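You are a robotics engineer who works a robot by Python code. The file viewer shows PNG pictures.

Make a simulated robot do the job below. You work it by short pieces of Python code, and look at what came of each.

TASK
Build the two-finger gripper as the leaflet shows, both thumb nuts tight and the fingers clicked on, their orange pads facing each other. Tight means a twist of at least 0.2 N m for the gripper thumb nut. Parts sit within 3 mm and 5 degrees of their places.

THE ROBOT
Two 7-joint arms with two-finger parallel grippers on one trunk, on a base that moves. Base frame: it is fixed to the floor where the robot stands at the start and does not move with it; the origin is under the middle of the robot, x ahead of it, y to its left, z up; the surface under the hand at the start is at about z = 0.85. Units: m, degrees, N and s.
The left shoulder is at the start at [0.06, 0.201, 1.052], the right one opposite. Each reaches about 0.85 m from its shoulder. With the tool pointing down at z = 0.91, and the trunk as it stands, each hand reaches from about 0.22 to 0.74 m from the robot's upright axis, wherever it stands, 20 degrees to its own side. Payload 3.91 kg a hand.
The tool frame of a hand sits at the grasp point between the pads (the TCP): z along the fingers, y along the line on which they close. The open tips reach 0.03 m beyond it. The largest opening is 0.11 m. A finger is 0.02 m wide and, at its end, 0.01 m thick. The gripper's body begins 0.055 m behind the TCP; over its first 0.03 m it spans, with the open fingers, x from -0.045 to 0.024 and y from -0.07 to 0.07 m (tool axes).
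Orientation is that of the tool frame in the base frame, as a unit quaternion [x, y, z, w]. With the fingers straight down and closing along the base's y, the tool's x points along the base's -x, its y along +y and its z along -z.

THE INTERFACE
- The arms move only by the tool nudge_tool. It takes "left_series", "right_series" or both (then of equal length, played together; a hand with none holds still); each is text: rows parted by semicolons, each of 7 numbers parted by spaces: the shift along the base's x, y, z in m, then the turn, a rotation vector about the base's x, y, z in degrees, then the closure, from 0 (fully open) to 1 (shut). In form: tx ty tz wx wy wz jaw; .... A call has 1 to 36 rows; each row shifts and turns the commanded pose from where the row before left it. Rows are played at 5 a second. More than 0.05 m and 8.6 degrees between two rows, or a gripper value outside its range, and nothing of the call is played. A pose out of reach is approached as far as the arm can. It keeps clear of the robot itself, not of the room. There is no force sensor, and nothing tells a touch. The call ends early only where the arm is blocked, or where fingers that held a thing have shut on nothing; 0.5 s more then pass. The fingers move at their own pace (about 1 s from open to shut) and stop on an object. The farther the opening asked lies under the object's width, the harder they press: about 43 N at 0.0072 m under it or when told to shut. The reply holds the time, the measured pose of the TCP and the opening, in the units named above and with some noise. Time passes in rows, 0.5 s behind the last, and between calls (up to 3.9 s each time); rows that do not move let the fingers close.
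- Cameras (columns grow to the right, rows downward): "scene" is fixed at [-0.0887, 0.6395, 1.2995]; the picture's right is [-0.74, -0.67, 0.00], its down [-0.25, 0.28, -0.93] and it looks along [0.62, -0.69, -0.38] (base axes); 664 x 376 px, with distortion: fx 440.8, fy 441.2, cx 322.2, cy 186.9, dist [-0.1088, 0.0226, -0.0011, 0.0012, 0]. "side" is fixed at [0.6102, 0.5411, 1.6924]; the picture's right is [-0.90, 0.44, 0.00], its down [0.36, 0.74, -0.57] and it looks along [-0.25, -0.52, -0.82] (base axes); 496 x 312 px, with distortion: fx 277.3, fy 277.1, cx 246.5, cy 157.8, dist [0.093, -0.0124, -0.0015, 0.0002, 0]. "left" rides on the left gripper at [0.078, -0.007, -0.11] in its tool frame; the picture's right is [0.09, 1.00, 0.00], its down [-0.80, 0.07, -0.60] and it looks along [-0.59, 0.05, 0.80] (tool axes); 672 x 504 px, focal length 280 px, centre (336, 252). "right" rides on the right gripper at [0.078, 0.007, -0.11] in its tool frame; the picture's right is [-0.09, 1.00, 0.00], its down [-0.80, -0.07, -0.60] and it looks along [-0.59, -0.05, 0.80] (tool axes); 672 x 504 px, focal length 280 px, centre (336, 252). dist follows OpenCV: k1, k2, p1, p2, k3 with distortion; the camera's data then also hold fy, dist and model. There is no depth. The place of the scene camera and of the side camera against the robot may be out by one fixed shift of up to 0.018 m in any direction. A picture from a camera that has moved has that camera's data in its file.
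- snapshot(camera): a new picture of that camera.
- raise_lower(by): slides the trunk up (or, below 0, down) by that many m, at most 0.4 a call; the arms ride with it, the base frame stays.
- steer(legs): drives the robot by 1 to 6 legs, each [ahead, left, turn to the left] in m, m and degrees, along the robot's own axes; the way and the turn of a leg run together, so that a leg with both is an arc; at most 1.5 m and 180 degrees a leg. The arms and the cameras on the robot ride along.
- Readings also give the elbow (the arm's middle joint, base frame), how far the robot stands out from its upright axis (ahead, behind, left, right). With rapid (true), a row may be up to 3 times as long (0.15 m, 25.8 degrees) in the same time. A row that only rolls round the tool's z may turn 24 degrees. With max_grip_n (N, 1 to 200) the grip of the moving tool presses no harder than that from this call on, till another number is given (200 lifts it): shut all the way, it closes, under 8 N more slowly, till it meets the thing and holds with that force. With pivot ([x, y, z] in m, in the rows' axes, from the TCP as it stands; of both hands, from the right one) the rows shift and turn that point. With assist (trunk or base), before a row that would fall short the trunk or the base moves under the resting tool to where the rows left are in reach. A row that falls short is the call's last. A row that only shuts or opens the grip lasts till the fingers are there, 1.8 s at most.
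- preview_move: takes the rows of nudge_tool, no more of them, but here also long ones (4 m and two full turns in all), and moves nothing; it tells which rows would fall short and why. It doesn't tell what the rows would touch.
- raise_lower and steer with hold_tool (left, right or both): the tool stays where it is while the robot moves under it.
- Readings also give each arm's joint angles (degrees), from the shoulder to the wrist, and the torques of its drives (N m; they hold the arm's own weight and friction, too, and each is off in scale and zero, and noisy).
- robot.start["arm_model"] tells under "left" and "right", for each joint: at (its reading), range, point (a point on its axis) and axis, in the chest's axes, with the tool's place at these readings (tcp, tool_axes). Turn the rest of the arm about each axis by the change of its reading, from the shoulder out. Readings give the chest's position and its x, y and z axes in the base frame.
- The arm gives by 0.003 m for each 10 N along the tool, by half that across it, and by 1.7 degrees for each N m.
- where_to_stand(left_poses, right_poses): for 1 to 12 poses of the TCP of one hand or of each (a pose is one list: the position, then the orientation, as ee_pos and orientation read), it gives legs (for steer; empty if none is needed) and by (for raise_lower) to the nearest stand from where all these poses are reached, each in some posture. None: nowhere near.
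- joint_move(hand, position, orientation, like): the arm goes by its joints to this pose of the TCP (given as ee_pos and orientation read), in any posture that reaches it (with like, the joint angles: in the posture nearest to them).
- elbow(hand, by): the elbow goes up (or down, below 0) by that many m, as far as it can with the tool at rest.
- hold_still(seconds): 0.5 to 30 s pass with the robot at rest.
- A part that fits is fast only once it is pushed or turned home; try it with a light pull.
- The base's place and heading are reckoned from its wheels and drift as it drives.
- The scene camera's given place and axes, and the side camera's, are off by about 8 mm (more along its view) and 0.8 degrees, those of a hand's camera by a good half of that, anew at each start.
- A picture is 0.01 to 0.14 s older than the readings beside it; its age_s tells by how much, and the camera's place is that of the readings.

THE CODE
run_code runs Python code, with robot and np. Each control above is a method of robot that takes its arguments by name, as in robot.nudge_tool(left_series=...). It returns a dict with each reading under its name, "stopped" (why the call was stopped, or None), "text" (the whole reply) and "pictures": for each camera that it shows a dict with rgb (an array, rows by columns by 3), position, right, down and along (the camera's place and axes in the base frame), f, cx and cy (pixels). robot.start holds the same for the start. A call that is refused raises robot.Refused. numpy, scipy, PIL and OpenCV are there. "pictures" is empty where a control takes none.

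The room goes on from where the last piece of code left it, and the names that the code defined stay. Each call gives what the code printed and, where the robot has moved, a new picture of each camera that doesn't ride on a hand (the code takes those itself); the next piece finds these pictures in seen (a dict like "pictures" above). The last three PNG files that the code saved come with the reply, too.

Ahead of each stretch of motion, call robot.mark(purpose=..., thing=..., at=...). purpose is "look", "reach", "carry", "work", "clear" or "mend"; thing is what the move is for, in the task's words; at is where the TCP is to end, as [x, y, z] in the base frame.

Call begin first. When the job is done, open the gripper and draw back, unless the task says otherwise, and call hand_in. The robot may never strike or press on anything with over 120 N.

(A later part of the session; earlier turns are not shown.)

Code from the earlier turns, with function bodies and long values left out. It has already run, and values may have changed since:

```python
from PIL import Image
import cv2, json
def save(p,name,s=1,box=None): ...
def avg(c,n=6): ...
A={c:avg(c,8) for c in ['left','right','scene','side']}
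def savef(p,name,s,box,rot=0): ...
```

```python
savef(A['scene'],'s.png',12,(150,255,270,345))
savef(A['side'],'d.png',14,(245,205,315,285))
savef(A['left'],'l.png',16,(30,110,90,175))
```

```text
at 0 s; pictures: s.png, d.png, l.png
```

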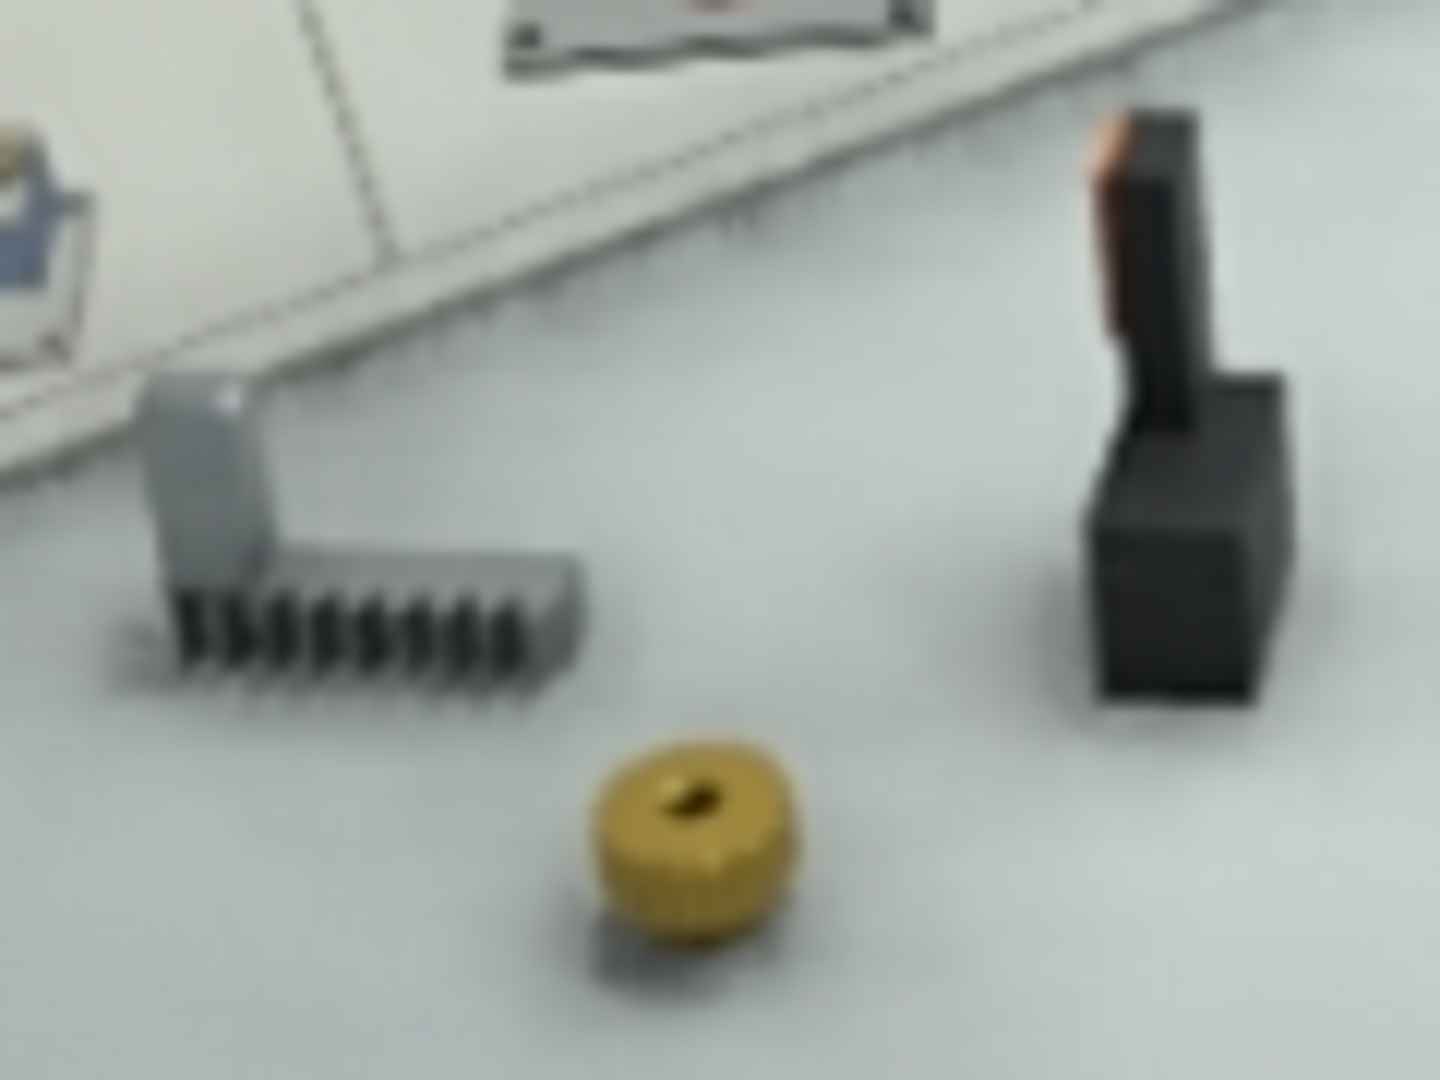

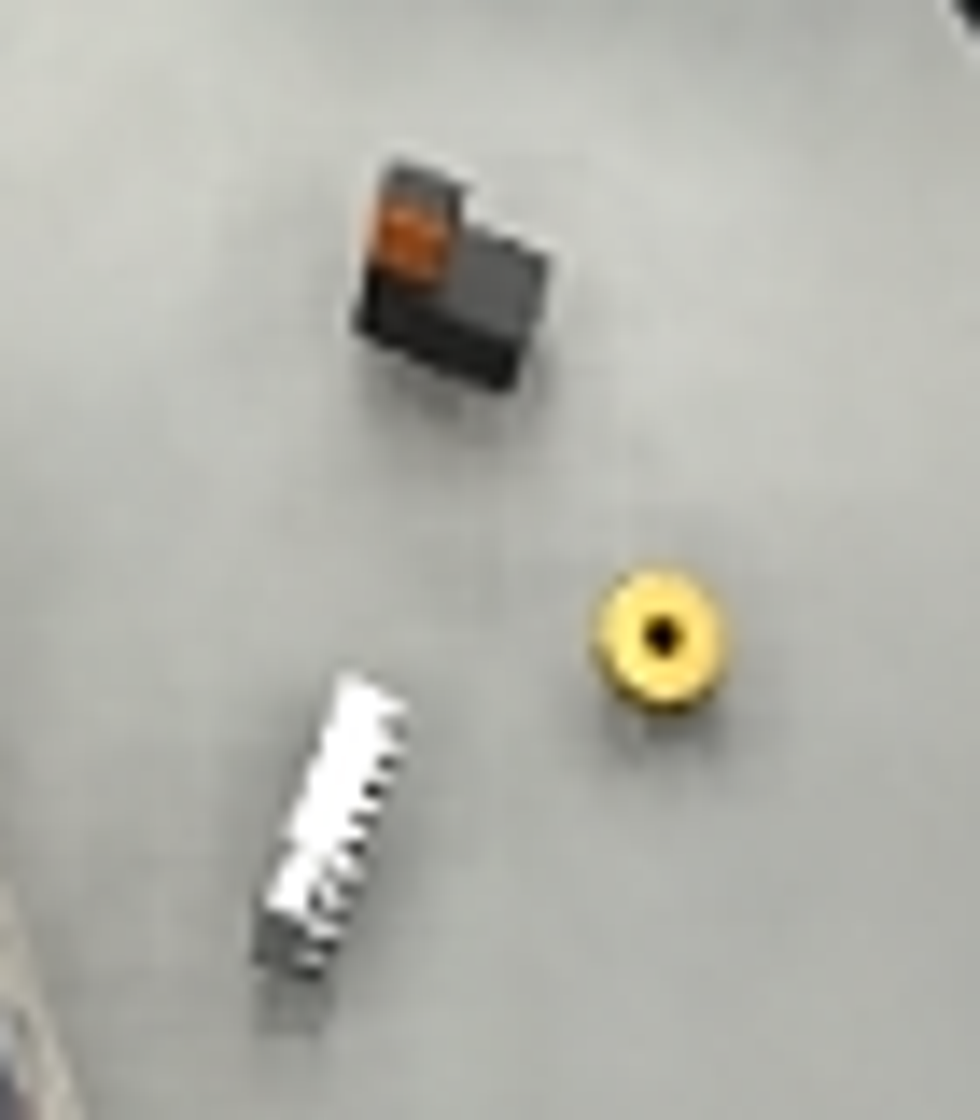

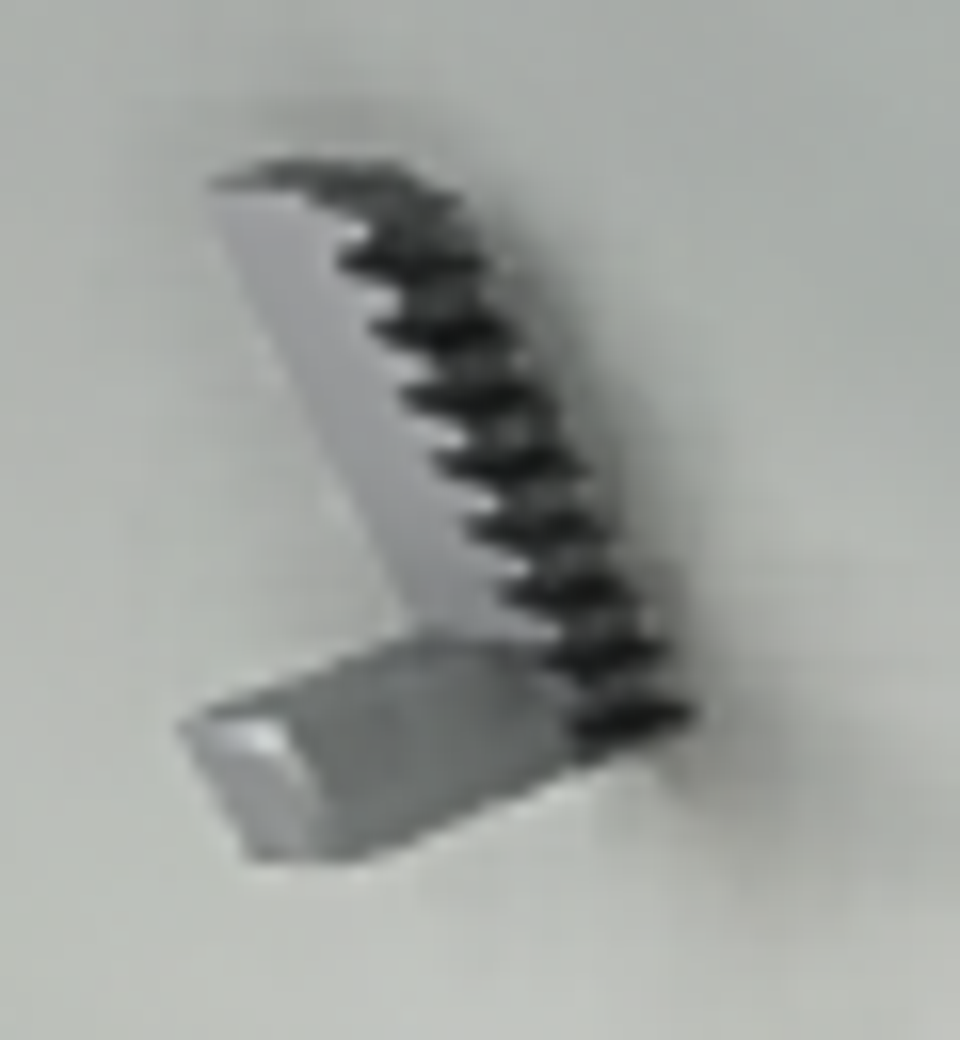

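```python
from scipy.spatial.transform import Rotation as Rot
from scipy.optimize import least_squares
np.set_printoptions(precision=4,suppress=True,linewidth=160)
COR={c:np.zeros(6) for c in A}
for c in A: A[c]['cam']=c
V={'L0':A['left'],'R0':A['right'],'S0':A['scene'],'D0':A['side']}
def campose(p,cor=None):
    cor=COR[p['cam']] if cor is None else cor
    R=np.array([p['right'],p['down'],p['along']]).T
    u,s,vt=np.linalg.svd(R);R=u@vt
    t=np.array(p['position'])+R@cor[:3]
    return R@Rot.from_rotvec(cor[3:]).as_matrix(),t
def proj(p,X,cor=None,Rt=None):
    R,t=campose(p,cor) if Rt is None else Rt
    X=np.asarray(X,float);c=(X-t)@R
    x=c[...,0]/c[...,2];y=c[...,1]/c[...,2]
    if 'dist' in p:
        k1,k2,p1,p2,k3=p['dist'];r2=x*x+y*y;g=1+k1*r2+k2*r2*r2
        x,y=x*g+2*p1*x*y+p2*(r2+2*x*x),y*g+p1*(r2+2*y*y)+2*p2*x*y
    return np.stack([p['f']*x+p['cx'],p.get('fy',p['f'])*y+p['cy']],-1)
def ray(p,uv):
    R,t=campose(p)
    K=np.array([[p['f'],0,p['cx']],[0,p.get('fy',p['f']),p['cy']],[0,0,1]])
    n=cv2.undistortPoints(np.array([[uv]],float),K,np.array(p.get('dist',np.zeros(5))))[0,0]
    d=R@np.array([n[0],n[1],1]);return t,d/np.linalg.norm(d)
def onz(p,uv,z):
    t,d=ray(p,uv);return t+d*(z-t[2])/d[2]
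def tri(l):
    M=np.zeros((3,3));b=np.zeros(3)
    for v,uv in l:
        t,d=ray(V[v],uv);m=np.eye(3)-np.outer(d,d);M+=m;b+=m@t
    return np.linalg.solve(M,b)
OBS={}
def add(v,o,s,**k):
    for n,uv in k.items(): OBS.setdefault(n,{})[v]=np.array(o)+np.array(uv)/s
add('L0',(120,0),5,b00=(686,501),b01=(1205,608),s00=(714,541),s01=(1174,634),h00=(664,640),h01=(1175,736),h11=(1138,918),h10=(661,833),pin=(913,783),st0=(689,772),st1=(1115,851),pinion=(751,1107),t00=(90,487),t10=(137,720),t11=(428,772),t01=(410,545),c0=(224,13),c1=(698,122),cc=(465,68))
add('R0',(420,55),8,b00=(175,96),b01=(1175,102),b10=(57,737),b11=(917,738),s00=(222,159),s01=(1102,167),s10=(113,688),h00=(340,307),h01=(1337,313),h11=(1152,711),h10=(245,702),pin=(750,512),st0=(430,546),st1=(1254,549))
add('R0',(195,80),7,t00=(802,70),t10=(815,443),t11=(1250,445),t01=(1281,72),nutR=(866,1397),postR=(125,685),fingR=(1160,1400))
add('S0',(270,150),8,b01=(420,965),b00=(875,750),b11=(155,800),s01=(420,930),s00=(830,738),s11=(204,797),h01=(385,682),h00=(805,505),h10=(655,440),h11=(238,601),pin=(529,565),st0=(698,408),st1=(347,548),pinion=(303,470),nutR=(449,200),postR=(1199,207),t00=(1197,505),t10=(1022,432),t11=(828,517),t01=(1005,605),c1=(1149,885),fingR=(376,131))
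add('D0',(125,80),8,b11=(852,912),b01=(1072,842),b10=(745,617),h10=(781,537),h00=(900,503),h01=(1017,758),h11=(886,803),pin=(896,650),nutR=(105,488),postR=(484,137),c0=(1032,338),c1=(1121,511),cc=(1076,421),t10=(650,345),t00=(778,312),t01=(835,448),t11=(703,485),fingR=(203,508))
add('L0',(430,120),12,nutL=(957,341),postL=(830,1075),fingL=(428,508))
add('S0',(150,255),12,nutL=(692,797),postL=(195,385),fingL=(1150,142))
add('D0',(245,205),14,nutL=(662,635),postL=(290,895),fingL=(422,188))
add('L0',(30,110),16,postR=(255,790))
PT={}
def ba():
    names=[n for n in OBS if len(OBS[n])>1];cams=list(COR)
    x0=np.concatenate([COR[c] for c in cams]+[tri(OBS[n].items()) for n in names])
    def f(x):
        cor={c:x[6*i:6*i+6] for i,c in enumerate(cams)};r=[]
        Rt={v:campose(V[v],cor[V[v]['cam']]) for v in V}
        for i,n in enumerate(names):
            X=x[24+3*i:27+3*i]
            for v,uv in OBS[n].items(): r+=list((proj(V[v],X,Rt=Rt[v])-uv)/0.4)
        for c in cams:
            s=(0.003,0.005) if c in('left','right') else (0.012,0.01)
            r+=list(cor[c][:3]/s[0])+list(cor[c][3:]/s[1])
        return np.array(r)
    s=least_squares(f,x0,loss='soft_l1',x_scale=0.001)
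    for i,c in enumerate(cams): COR[c]=s.x[6*i:6*i+6];print(c,COR[c][:3]*1000,np.degrees(COR[c][3:]))
    for i,n in enumerate(names):
        PT[n]=s.x[24+3*i:27+3*i];print(n,PT[n],{v:round(float(np.linalg.norm(proj(V[v],PT[n])-uv)),1) for v,uv in OBS[n].items()})
ba()
for h,v in(('left','L0'),('right','R0')):
    R=Rot.from_quat(robot.start[h+'_orientation']).as_matrix();t=np.array(robot.start[h+'_ee_pos'])
    print(h,[proj(V[v],t+R@np.array([x,y,.03]),np.zeros(6)) for y in(-.055,.055) for x in(.01,-.01)])
print([robot.snapshot(camera='left')['pictures']['left']['position'] for i in range(4)])
```

```text
left [-2.3504  0.7254 -8.1697] [-0.3709 -0.126   0.027 ]
right [ 2.5033 -1.0493  4.8669] [ 0.2212 -0.0201  0.108 ]
scene [  4.1842  -1.5332 -13.3547] [ 0.0668 -0.6343 -0.5361]
side [-12.7158   5.6339   3.2499] [ 0.2256 -0.3281  0.1505]
b00 [ 0.3658 -0.0353  0.8455] {'L0': 0.3, 'R0': 0.1, 'S0': 0.3}
b01 [0.3812 0.1255 0.8477] {'L0': 0.3, 'R0': 0.1, 'S0': 0.0, 'D0': 0.3}
s00 [ 0.3752 -0.0272  0.8485] {'L0': 0.1, 'R0': 0.1, 'S0': 0.2}
s01 [0.3893 0.1163 0.8493] {'L0': 0.1, 'R0': 0.1, 'S0': 0.2}
h00 [ 0.389  -0.0286  0.9117] {'L0': 0.2, 'R0': 0.1, 'S0': 0.2, 'D0': 0.0}
h01 [0.4026 0.1151 0.9119] {'L0': 0.0, 'R0': 0.2, 'S0': 0.3, 'D0': 0.4}
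h11 [0.4582 0.1102 0.9117] {'L0': 0.2, 'R0': 0.1, 'S0': 0.5, 'D0': 0.4}
h10 [ 0.4438 -0.0342  0.9117] {'L0': 0.1, 'R0': 0.1, 'S0': 0.1, 'D0': 0.1}
pin [0.4234 0.0402 0.9079] {'L0': 0.3, 'R0': 0.1, 'S0': 0.1, 'D0': 0.1}
st0 [ 0.4175 -0.019   0.9338] {'L0': 0.1, 'R0': 0.0, 'S0': 0.1}
st1 [0.4292 0.1003 0.9325] {'L0': 0.6, 'R0': 0.2, 'S0': 0.2}
pinion [ 0.5643 -0.0222  0.8676] {'L0': 0.3, 'S0': 0.5}
t00 [ 0.3754 -0.2096  0.8533] {'L0': 0.2, 'R0': 0.1, 'S0': 0.1, 'D0': 0.2}
t10 [ 0.4432 -0.2167  0.8539] {'L0': 0.2, 'R0': 0.1, 'S0': 0.1, 'D0': 0.3}
t11 [ 0.452  -0.1256  0.8534] {'L0': 0.2, 'R0': 0.1, 'S0': 0.6, 'D0': 0.6}
t01 [ 0.3839 -0.1189  0.8508] {'L0': 0.2, 'R0': 0.3, 'S0': 0.5, 'D0': 0.3}
c0 [ 0.2635 -0.1444  0.8446] {'L0': 0.0, 'D0': 0.1}
c1 [ 0.2751 -0.0247  0.8465] {'L0': 0.1, 'S0': 0.1, 'D0': 0.3}
cc [ 0.2692 -0.0843  0.8461] {'L0': 0.0, 'D0': 0.2}
b10 [ 0.4653 -0.0454  0.8501] {'R0': 0.1, 'D0': 0.7}
b11 [0.4811 0.1166 0.8483] {'R0': 0.2, 'S0': 0.3, 'D0': 0.2}
nutR [ 0.7068 -0.2397  0.8574] {'R0': 0.1, 'S0': 0.2, 'D0': 0.2}
postR [ 0.4723 -0.3669  0.8806] {'R0': 0.1, 'S0': 0.3, 'D0': 0.1, 'L0': 0.2}
fingR [ 0.665  -0.1574  0.9142] {'R0': 0.1, 'S0': 0.1, 'D0': 0.2}
nutL [0.3978 0.3685 0.8603] {'L0': 0.1, 'S0': 0.2, 'D0': 0.1}
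postL [0.4948 0.3829 0.8836] {'L0': 0.1, 'S0': 0.3, 'D0': 0.5}
fingL [0.4096 0.2795 0.9142] {'L0': 0.1, 'S0': 0.2, 'D0': 0.2}
left [array([234.1789, 191.7603]), array([238.7181, 224.1381]), array([436.7827, 207.7169]), array([426.7125, 237.8826])]
right [array([235.2152, 206.6678]), array([245.2203, 236.53  ]), array([435.1628, 190.6162]), array([430.9175, 222.6844])]
[array([0.2898, 0.0813, 1.3155]), array([0.2898, 0.0813, 1.3155]), array([0.2898, 0.0813, 1.3155]), array([0.2898, 0.0813, 1.3155])]
at 0 s; pictures: none, as the robot has not moved
```

```python
from PIL import ImageDraw
def tiles(p,cs,name,h=16,s=12,ncol=4,gam=1,marks=None):
    n=len(cs);W=2*h*s;out=Image.new('RGB',(W*min(n,ncol),W*((n+ncol-1)//ncol)))
    im=Image.fromarray((255*(np.clip(p['rgb'],0,255)/255)**gam).astype(np.uint8))
    for i,(u,v) in enumerate(cs):
        u=int(round(u));v=int(round(v))
        t=im.crop((u-h,v-h,u+h,v+h)).resize((W,W),Image.BICUBIC);d=ImageDraw.Draw(t)
        d.text((4,4),f'{u-h},{v-h}',fill=(255,255,0))
        if marks is not None:
            for m in marks:
                x=(m[0]-u+h)*s;y=(m[1]-v+h)*s;d.ellipse((x-2,y-2,x+2,y+2),fill=(255,0,0))
        out.paste(t,((i%ncol)*W,(i//ncol)*W))
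    out.save(name)
def zoom(p,name,s,box,gam=1,lines=None,marks=None):
    im=Image.fromarray((255*(np.clip(p['rgb'],0,255)/255)**gam).astype(np.uint8)).crop(box)
    im=im.resize((int(im.width*s),int(im.height*s)),Image.BICUBIC);d=ImageDraw.Draw(im)
    T=lambda m:((m[0]-box[0])*s,(m[1]-box[1])*s)
    for l in (lines or []): d.line([T(m) for m in l],fill=(255,0,0),width=1)
    for m in (marks if marks is not None else []):
        x,y=T(m);d.ellipse((x-2,y-2,x+2,y+2),fill=(0,255,0))
    im.save(name)
zoom(A['left'],'l.png',8,(105,180,285,345),0.7)
zoom(A['left'],'l2.png',8,(415,195,595,365),0.7)
print(tri([('L0',np.array((120,0))+np.array((945,967))/5),('R0',np.array((420,55))+np.array((500,912))/8)]))
print('top right',tri([('S0',np.array((40,90))+np.array((885,55))/4),('D0',np.array((125,80))+np.array((193,538))/8)]))
print('bottom left',onz(V['S0'],np.array((40,90))+np.array((255,890))/4,0.845))
```

```text
[0.51   0.047  0.8457]
top right [0.6604 0.0279 1.1095]
bottom left [0.557  0.4712 0.845 ]
at 0 s; pictures: l.png, l2.png
```

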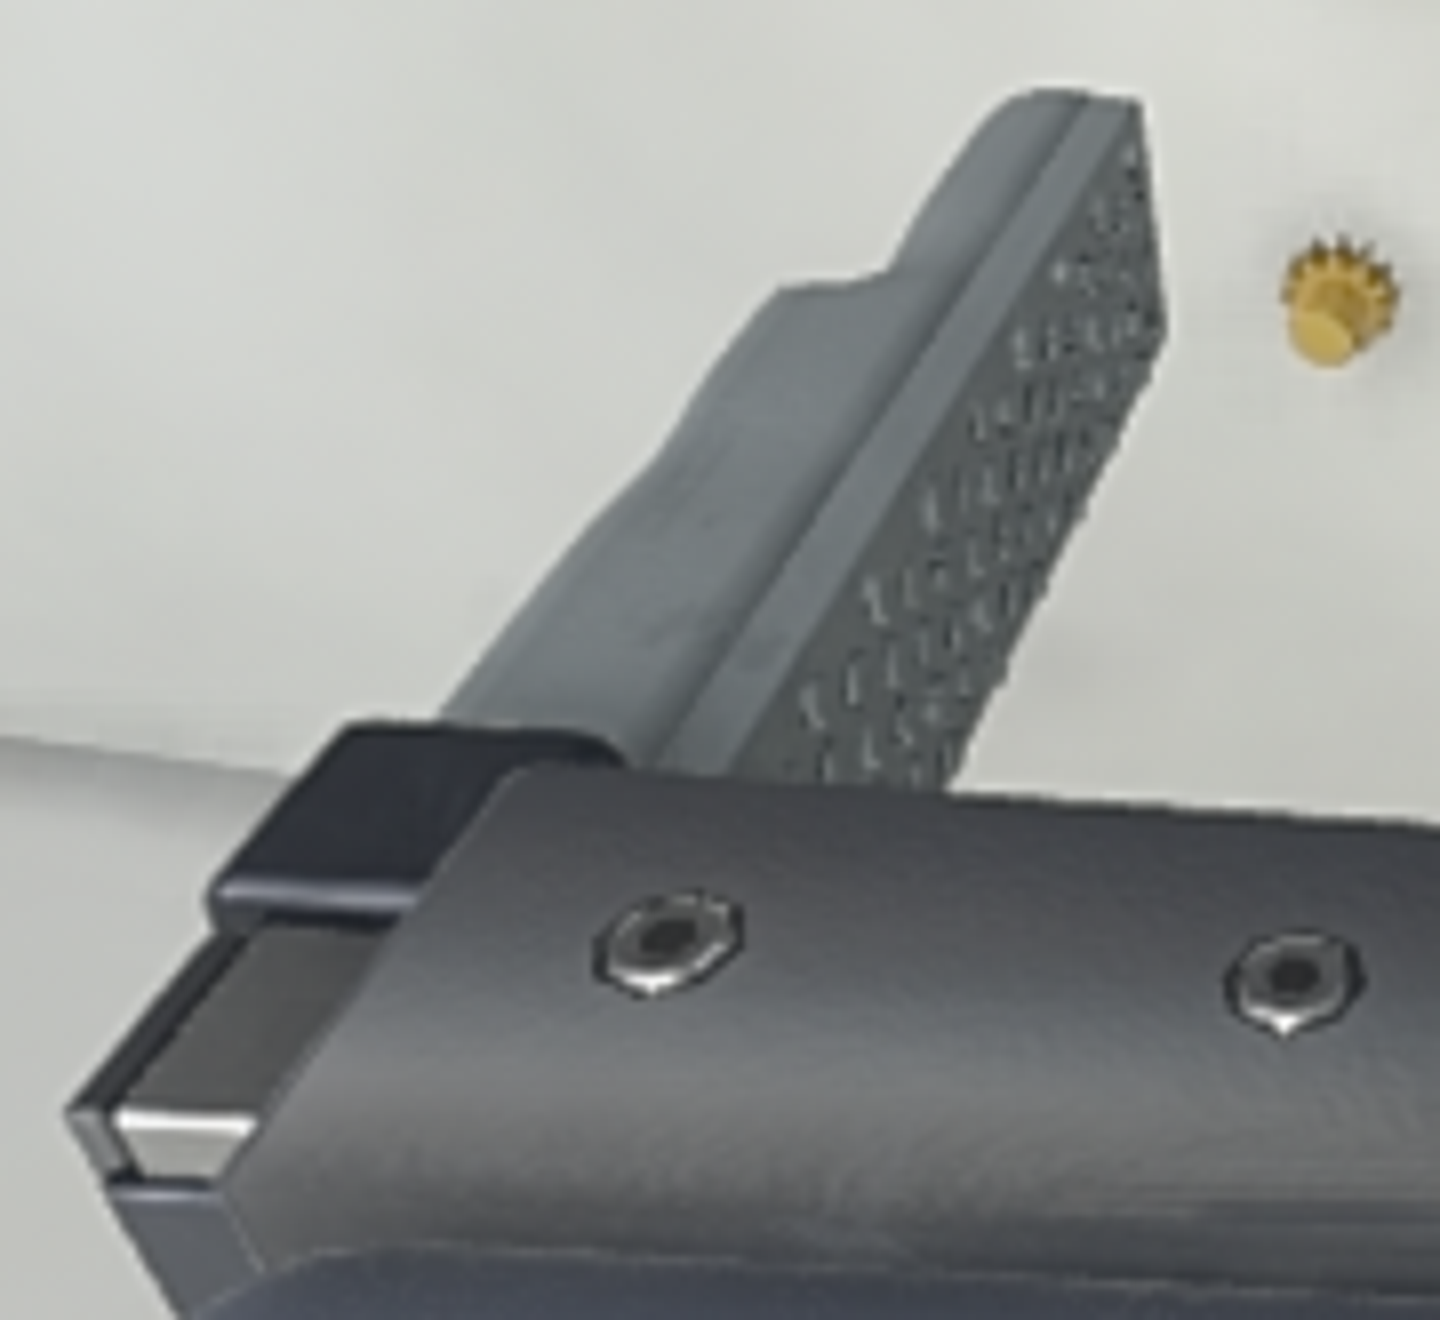

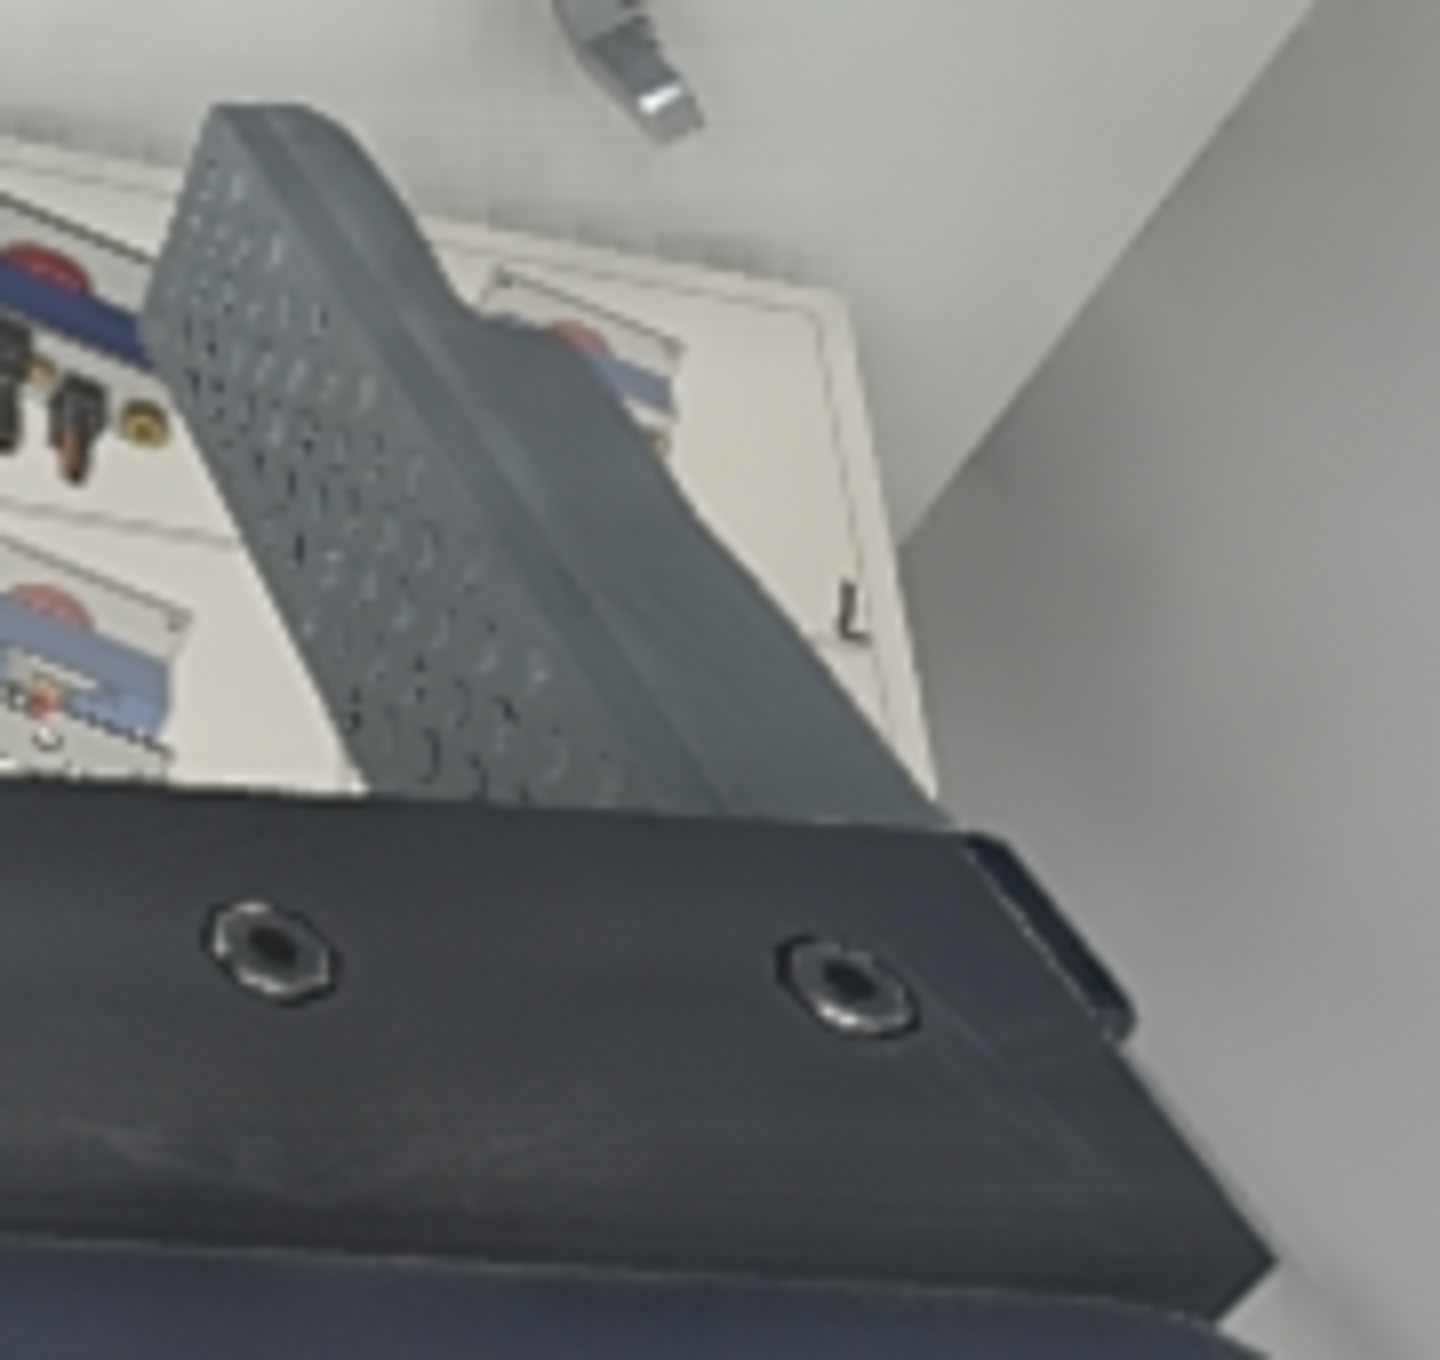

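```python
zoom(A['right'],'r.png',8,(70,195,250,365),0.7)
zoom(A['right'],'r2.png',8,(400,180,580,345),0.7)
```

```text
at 0 s; pictures: r.png, r2.png
```

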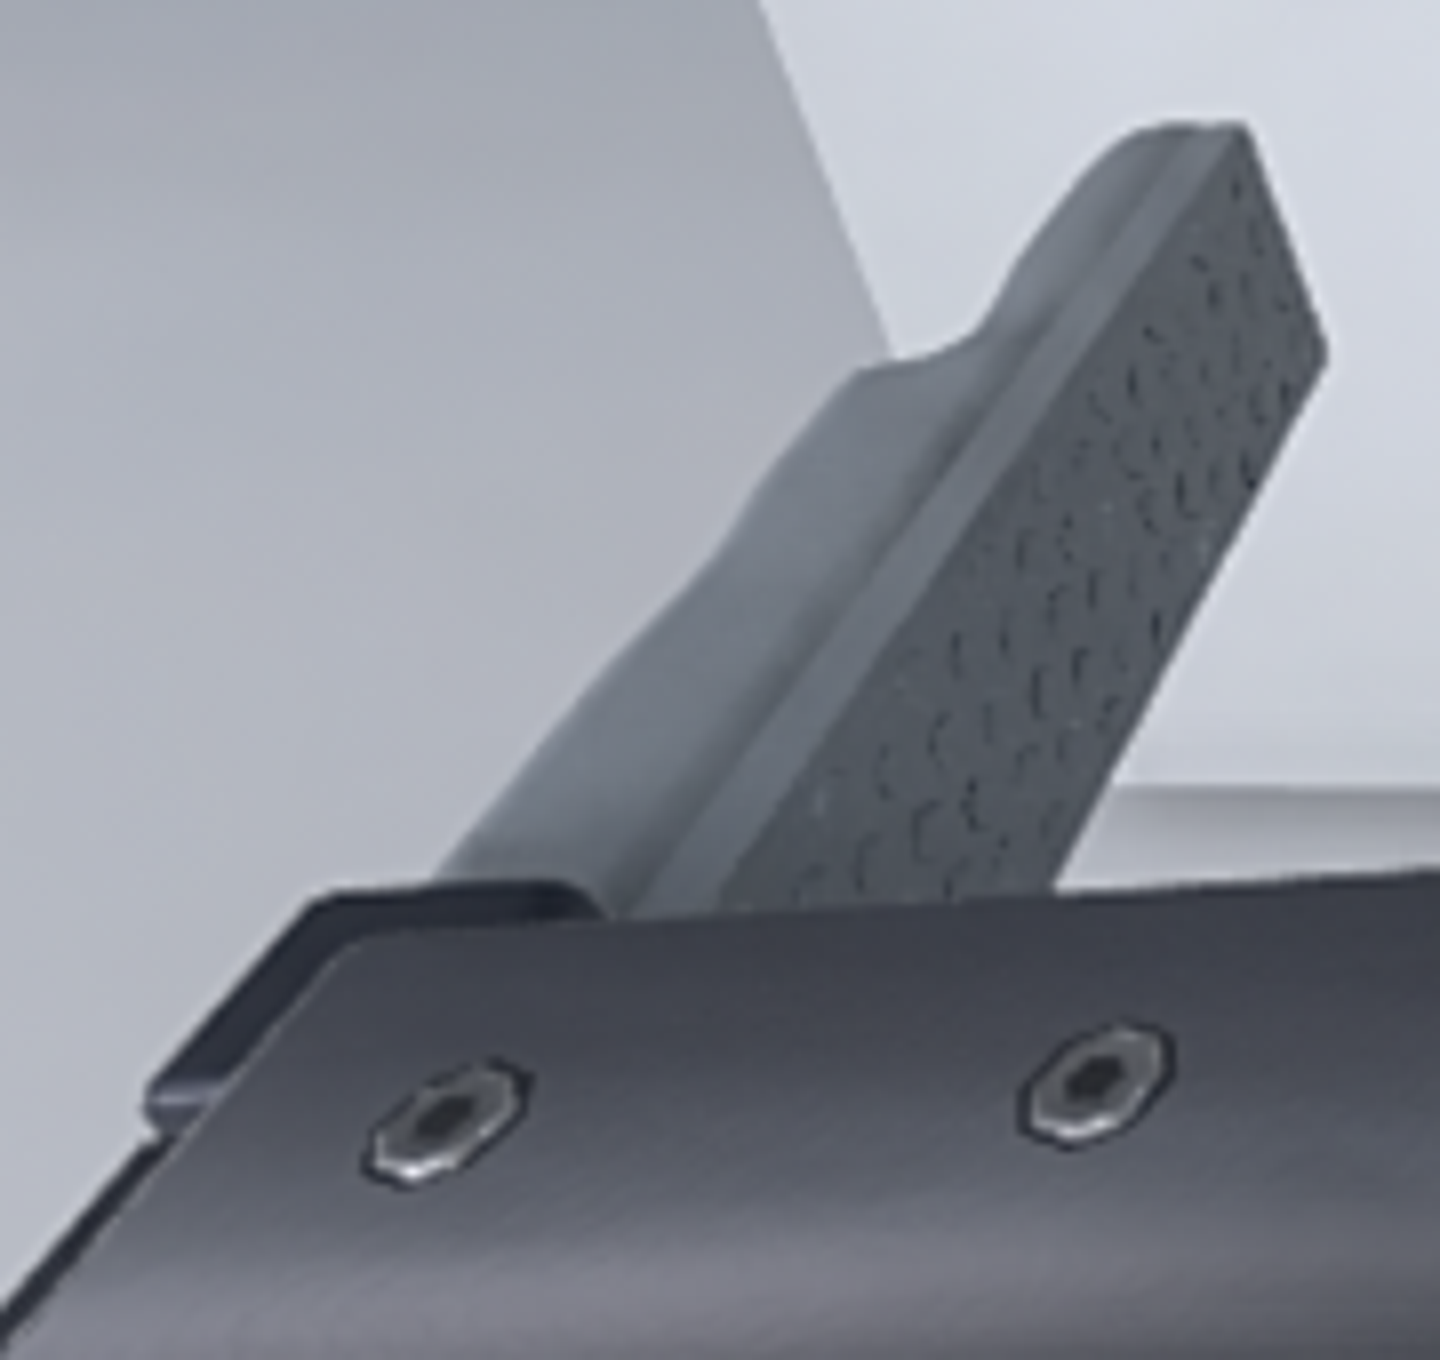

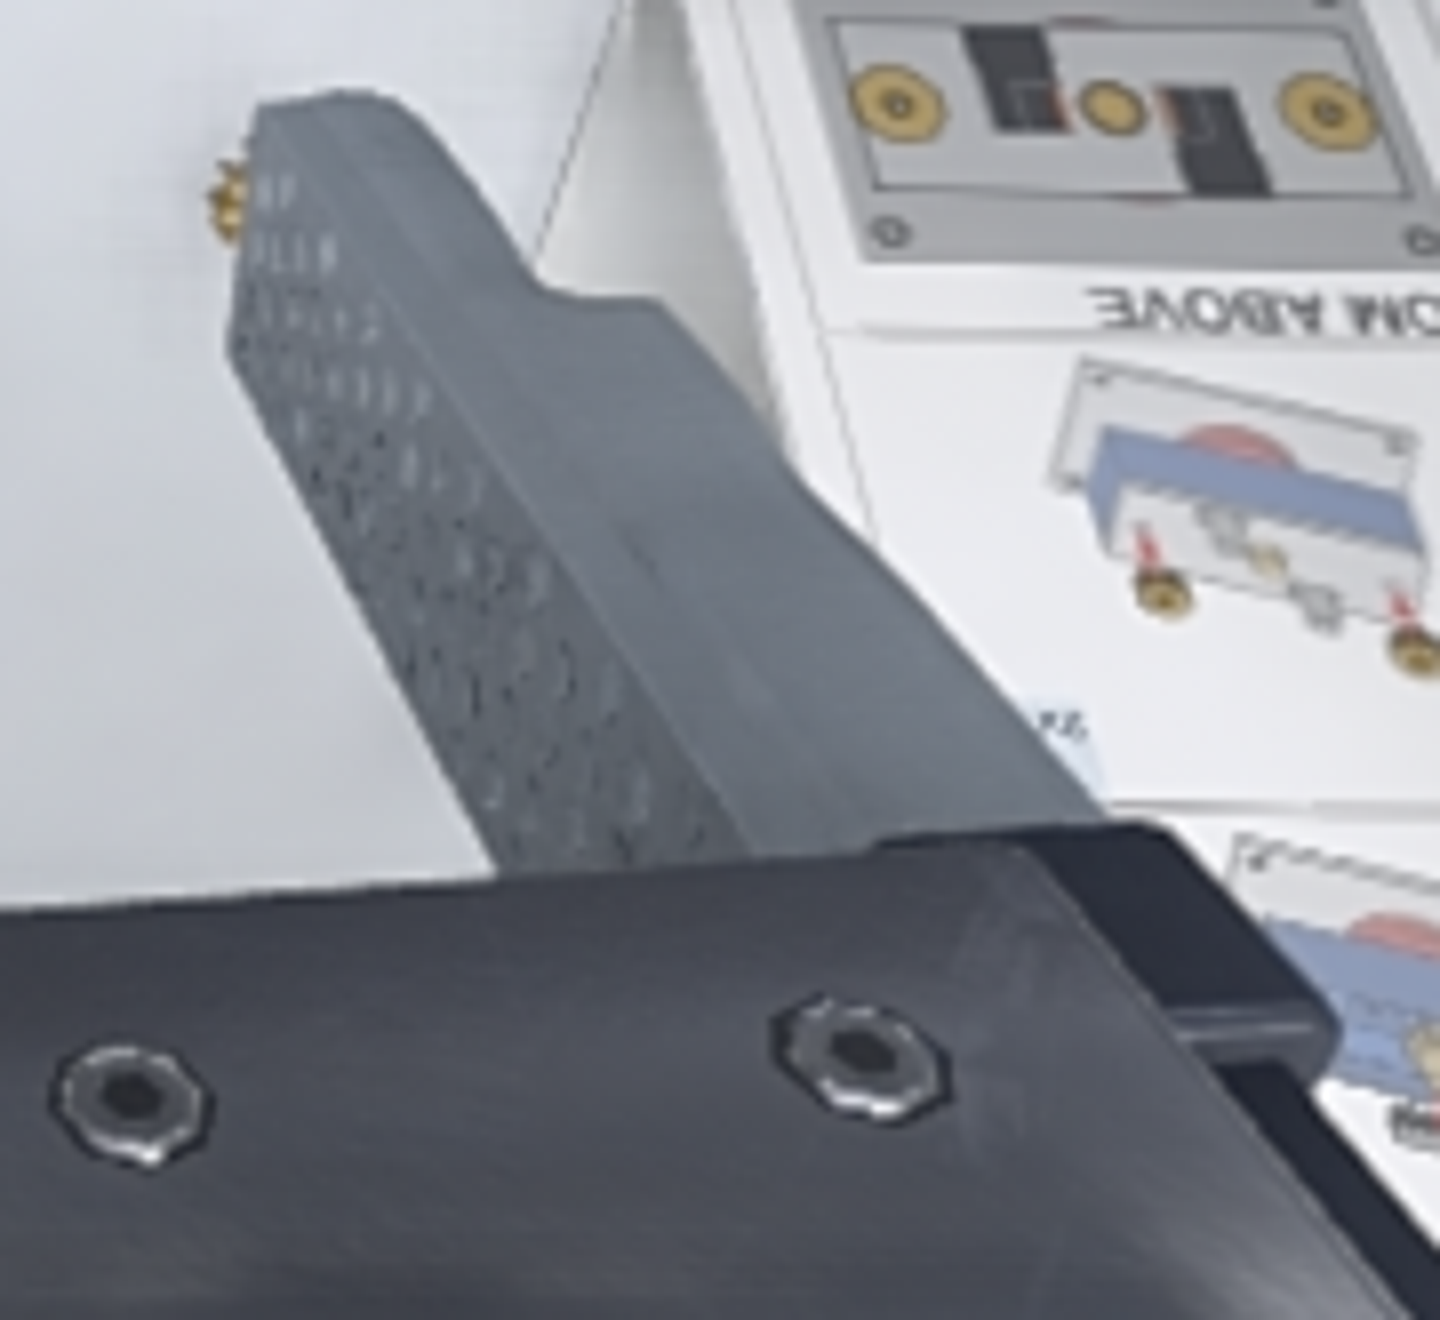

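```python
def mount(h):
    s=1 if h=='left' else -1;a=np.radians(5);b=np.radians(36.4)
    rad=np.array([np.cos(a),-s*np.sin(a),0]);right=np.array([s*np.sin(a),np.cos(a),0])
    along=-np.sin(b)*rad+np.cos(b)*np.array([0,0,1]);down=np.cross(along,right)
    return np.array([right,down,along]).T,0.078*rad+np.array([0,0,-.11])
def rawpose(p):
    R=np.array([p['right'],p['down'],p['along']]).T
    u,s,vt=np.linalg.svd(R);return u@vt,np.array(p['position'])
def toolpose(p,dv=None):
    R,t=rawpose(p);M,m=mount(p['cam']);Rt=R@M.T;tt=t-Rt@m
    dv=p.get('dv') if dv is None else dv
    if dv is not None: Rt=Rot.from_rotvec(dv[3:]).as_matrix()@Rt;tt=tt+dv[:3]
    return Rt,tt
def camtool(h,cor=None):
    cor=COR[h] if cor is None else cor
    M,m=mount(h);return M@Rot.from_rotvec(cor[3:]).as_matrix(),m+M@cor[:3]
def campose(p,cor=None,dv=None):
    cor=COR[p['cam']] if cor is None else cor
    if p['cam'] in('left','right'):
        Rt,tt=toolpose(p,dv);M,m=camtool(p['cam'],cor);return Rt@M,tt+Rt@m
    R,t=rawpose(p);return R@Rot.from_rotvec(cor[3:]).as_matrix(),t+R@cor[:3]
TOBS=[]
def tadd(h,o,s,gap,**k):
    for n,uv in k.items(): TOBS.append((h,n,gap,np.array(o)+np.array(uv)/s))
tadd('left',(105,180),8,.11,fpm=(1140,99),fmm=(1169,335),som=(670,937),sim=(1296,974))
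tadd('left',(415,195),8,.11,fpp=(214,105),fmp=(136,323),sip=(272,946),sop=(848,982))
tadd('right',(70,195),8,.11,fpm=(1244,124),fmm=(1330,358),som=(448,1118),sim=(1097,1080))
tadd('right',(400,180),8,.11,fpp=(259,105),fmp=(226,353),sip=(132,1097),sop=(862,1051))
G=np.array([.01,.03,0.0,.024,-.07,.05,.027]) # halfwidth, ztip, ygapoff, xs, zs, yo, yi
def tpt(n,gap,G):
    sg={'p':1,'m':-1}
    if n[0]=='f': return np.array([sg[n[1]]*G[0],sg[n[2]]*(gap/2+G[2]),G[1]])
    return np.array([G[3],sg[n[2]]*(G[5] if n[1]=='o' else G[6]),G[4]])
def ba(show=True):
    global G
    names=[n for n in OBS if len(OBS[n])>1];cams=list(COR)
    hv=[v for v in V if V[v]['cam'] in('left','right') and any(v in OBS[n] for n in names)]
    x0=np.concatenate([COR[c] for c in cams]+[G]+[np.zeros(6) for v in hv]+[tri(OBS[n].items()) for n in names])
    o=31+6*len(hv)
    def f(x):
        cor={c:x[6*i:6*i+6] for i,c in enumerate(cams)};r=[];g=x[24:31]
        dv={v:x[31+6*i:37+6*i] for i,v in enumerate(hv)}
        Rt={v:campose(V[v],cor[V[v]['cam']],dv.get(v)) for v in V}
        X={n:x[o+3*i:o+3+3*i] for i,n in enumerate(names)}
        for n in names:
            for v,uv in OBS[n].items(): r+=list((proj(V[v],X[n],Rt=Rt[v])-uv)/0.3)
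        ct={h:camtool(h,cor[h]) for h in('left','right')}
        for h,n,gap,uv in TOBS: r+=list((proj(A[h],tpt(n,gap,g),Rt=ct[h])-uv)/0.3)
        r+=[(g[0]-.01)/.001,(g[1]-.03)/.0015,g[2]/.0005]
        for c in cams:
            s=(0.004,0.005) if c in('left','right') else (0.012,0.01)
            r+=list(cor[c][:3]/s[0])+list(cor[c][3:]/s[1])
        for v in hv: r+=list(dv[v][:3]/.0005)+list(dv[v][3:]/.001)
        for grp in(['h00','h01','h10','h11'],['b00','b01','b10','b11']):
            z=np.array([X[n][2] for n in grp]);r+=list((z-z.mean())/.0002)
        return np.array(r)
    s=least_squares(f,x0,loss='soft_l1',f_scale=2,x_scale=0.001)
    sd=np.sqrt(np.diag(np.linalg.inv(s.jac.T@s.jac)))
    for i,c in enumerate(cams): COR[c]=s.x[6*i:6*i+6];print(c,COR[c][:3]*1000,np.degrees(COR[c][3:]),'sd',sd[6*i:6*i+3]*1000,np.degrees(sd[6*i+3:6*i+6]))
    G=s.x[24:31];print('G',G,sd[24:31])
    for i,v in enumerate(hv): V[v]['dv']=s.x[31+6*i:37+6*i];print(v,V[v]['dv'][:3]*1000,np.degrees(V[v]['dv'][3:]))
    print([round(float(np.linalg.norm(proj(A[h],tpt(n,gap,G),Rt=camtool(h))-uv)),1) for h,n,gap,uv in TOBS])
    for i,n in enumerate(names):
        PT[n]=s.x[o+3*i:o+3+3*i]
        if show: print(n,PT[n],{v:round(float(np.linalg.norm(proj(V[v],PT[n])-uv)),1) for v,uv in OBS[n].items()})
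ba()
for h in('left','right'): print(h,toolpose(A[h],np.zeros(6)))
RD=np.diag([-1.,1,-1])
def RY(yaw): return Rot.from_euler('z',yaw,degrees=True).as_matrix()@RD
def Q(yaw): return list(Rot.from_matrix(RY(yaw)).as_quat())
for nm,p_,y in [('nut',[.707,-.24,.876],0),('fing',[.665,-.157,.885],0),('pinion',[.564,-.022,.89],0),('cover',[.27,-.084,.875],85),('rack',[.47,-.367,.895],0)]:
    print(nm,robot.where_to_stand(right_poses=[p_+Q(y)])['text'])
```

```text
left [-3.8595  0.5022 -5.186 ] [-0.32   -0.3832 -0.0345] sd [0.2261 0.9394 1.6488] [0.1832 0.0769 0.049 ]
right [ 4.5455 -0.5036  4.7529] [ 0.2813 -0.2171  0.2148] sd [0.2263 0.925  1.5881] [0.1856 0.0779 0.0465]
scene [ 3.3602 -5.3058  1.0501] [ 0.1081 -0.4172 -0.7479] sd [2.0836 2.9437 3.256 ] [0.165  0.1279 0.1652]
side [-15.0443   4.3693  16.6494] [ 0.4631 -0.2475  0.2593] sd [3.801  4.0023 3.6638] [0.2293 0.2326 0.1577]
G [ 0.0095  0.0299  0.0001  0.023  -0.0624  0.0455  0.025 ] [0.0001 0.0014 0.0005 0.0007 0.0016 0.0006 0.0003]
L0 [-0.007   0.0074  0.5664] [ 0.0112 -0.0131 -0.039 ]
R0 [-0.0088  0.0167 -0.5424] [-0.042   0.0163  0.0353]
[0.2, 0.2, 0.1, 0.2, 0.2, 0.2, 0.1, 0.1, 0.1, 0.2, 0.1, 0.2, 0.3, 0.4, 0.0, 0.2]
b00 [ 0.3654 -0.0367  0.8539] {'L0': 0.4, 'R0': 0.3, 'S0': 0.6}
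b01 [0.3811 0.1214 0.854 ] {'L0': 0.4, 'R0': 0.2, 'S0': 0.1, 'D0': 0.4}
s00 [ 0.3748 -0.0288  0.8555] {'L0': 0.1, 'R0': 0.1, 'S0': 0.2}
s01 [0.3891 0.1122 0.8558] {'L0': 0.1, 'R0': 0.0, 'S0': 0.2}
h00 [ 0.3885 -0.0299  0.9172] {'L0': 0.2, 'R0': 0.1, 'S0': 0.3, 'D0': 0.0}
h01 [0.4022 0.1112 0.9172] {'L0': 0.1, 'R0': 0.2, 'S0': 0.3, 'D0': 0.4}
h11 [0.4568 0.1062 0.9172] {'L0': 0.2, 'R0': 0.2, 'S0': 0.6, 'D0': 0.4}
h10 [ 0.4424 -0.0356  0.9172] {'L0': 0.1, 'R0': 0.1, 'S0': 0.1, 'D0': 0.1}
pin [0.4225 0.0376 0.9135] {'L0': 0.2, 'R0': 0.1, 'S0': 0.1, 'D0': 0.1}
st0 [ 0.4166 -0.0205  0.939 ] {'L0': 0.1, 'R0': 0.0, 'S0': 0.1}
st1 [0.4284 0.0968 0.9375] {'L0': 0.4, 'R0': 0.2, 'S0': 0.3}
pinion [ 0.561  -0.0243  0.8735] {'L0': 0.3, 'S0': 0.5}
t00 [ 0.3746 -0.2079  0.8608] {'L0': 0.2, 'R0': 0.2, 'S0': 0.1, 'D0': 0.2}
t10 [ 0.4411 -0.2151  0.8612] {'L0': 0.2, 'R0': 0.2, 'S0': 0.1, 'D0': 0.2}
t11 [ 0.45   -0.1256  0.8604] {'L0': 0.2, 'R0': 0.1, 'S0': 0.6, 'D0': 0.6}
t01 [ 0.3832 -0.1189  0.8581] {'L0': 0.1, 'R0': 0.2, 'S0': 0.5, 'D0': 0.4}
c0 [ 0.2648 -0.1436  0.8522] {'L0': 0.0, 'D0': 0.1}
c1 [ 0.2765 -0.0261  0.8537] {'L0': 0.1, 'S0': 0.1, 'D0': 0.3}
cc [ 0.2706 -0.0846  0.8534] {'L0': 0.0, 'D0': 0.2}
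b10 [ 0.464  -0.0462  0.8541] {'R0': 0.3, 'D0': 0.9}
b11 [0.4795 0.1125 0.8541] {'R0': 0.1, 'S0': 0.3, 'D0': 0.2}
nutR [ 0.7004 -0.2385  0.8639] {'R0': 0.1, 'S0': 0.2, 'D0': 0.2}
postR [ 0.4693 -0.3626  0.8881] {'R0': 0.3, 'S0': 0.4, 'D0': 0.2, 'L0': 0.2}
fingR [ 0.6596 -0.1573  0.9196] {'R0': 0.1, 'S0': 0.1, 'D0': 0.1}
nutL [0.3981 0.36   0.8653] {'L0': 0.2, 'S0': 0.2, 'D0': 0.1}
postL [0.4935 0.3741 0.8879] {'L0': 0.0, 'S0': 0.3, 'D0': 0.5}
fingL [0.4095 0.2727 0.9186] {'L0': 0.2, 'S0': 0.3, 'D0': 0.2}
left (array([[-1.    , -0.0002, -0.0003],
       [-0.0002,  1.    , -0.0007],
       [ 0.0003, -0.0007, -1.    ]]), array([0.3675, 0.088 , 1.2055]))
right (array([[-1.    ,  0.0017,  0.0004],
       [ 0.0017,  1.    ,  0.0005],
       [-0.0004,  0.0005, -1.    ]]), array([ 0.408 , -0.1803,  1.1759]))
nut legs: [[0.15, 0.0, 0.0], [0.0, 0.0, 15.0]]
by: -0.2
fing legs: [[0.15, 0.0, 0.0]]
by: -0.2
pinion legs: [[0.0, 0.075, 0.0]]
by: 0.0
cover legs: []
by: 0.0
rack legs: []
by: 0.0
at 0 s; pictures: scene, side
```

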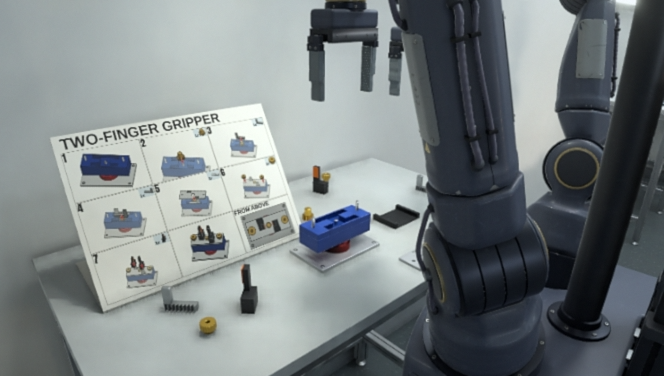

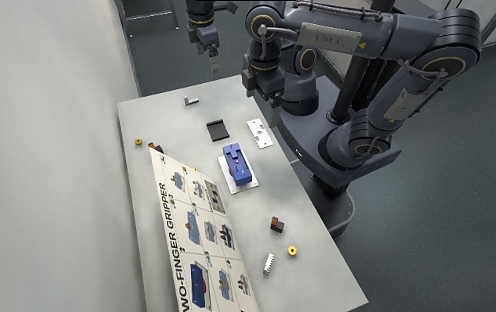

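```python
LAST=robot.start
CMD={h:[toolpose(A[h],np.zeros(6))[1].copy(),RD.copy(),0.0] for h in('left','right')}
def jaw(gap): return float(np.clip(1-gap/0.11,0,1))
def rowstr(rows): return '; '.join(' '.join(f'{v:.6f}' for v in r) for r in rows)
def prev(h,poses):
    p,R,j=CMD[h];rows=[]
    for q,S in poses:
        q=np.array(q);rows.append(list(q-p)+list(Rot.from_matrix(S@R.T).as_rotvec(degrees=True))+[j]);p,R=q,S
    return robot.preview_move(**{h+'_series':rowstr(rows)})['text']
for nm,p_,y in [('nut',[.700,-.24,.883],0),('fing',[.66,-.157,.92],0),('pinion',[.561,-.024,.89],0),('pinion',[.561,-.024,.89],60),('cover',[.27,-.084,.88],85),('cover',[.27,-.084,.88],-95),('rack',[.47,-.367,.895],0)]:
    print(nm,y,prev('right',[(np.array(p_)+[0,0,.08],RY(y)),(p_,RY(y))]))
for nm,p_,y in [('rack',[.4935,.374,.895],45),('pinion',[.561,-.024,.89],0)]:
    print(nm,y,prev('left',[(np.array(p_)+[0,0,.08],RY(y)),(p_,RY(y))]))
print('leaflet',tri([('L0',np.array((120,0))+np.array((945,967))/5),('R0',np.array((420,55))+np.array((500,912))/8)]))
print('top right',tri([('S0',np.array((40,90))+np.array((885,55))/4),('D0',np.array((125,80))+np.array((193,538))/8)]))
print('table edge',onz(V['L0'],(390,4),.85),onz(V['L0'],(668,75),.85),onz(V['D0'],(240,75),.85))
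```

```text
nut 0 every row is in reach
fing 0 every row is in reach
pinion 0 every row is in reach
pinion 60 every row is in reach
cover 85 every row is in reach
cover -95 every row is in reach
rack 0 every row is in reach
rack 45 every row is in reach
pinion 0 every row is in reach
leaflet [0.5074 0.0438 0.8523]
top right [0.6559 0.0258 1.1111]
table edge [0.2425 0.1389 0.85  ] [0.2846 0.5457 0.85  ] [ 0.1901 -0.4344  0.85  ]
at 0 s; pictures: scene, side
```

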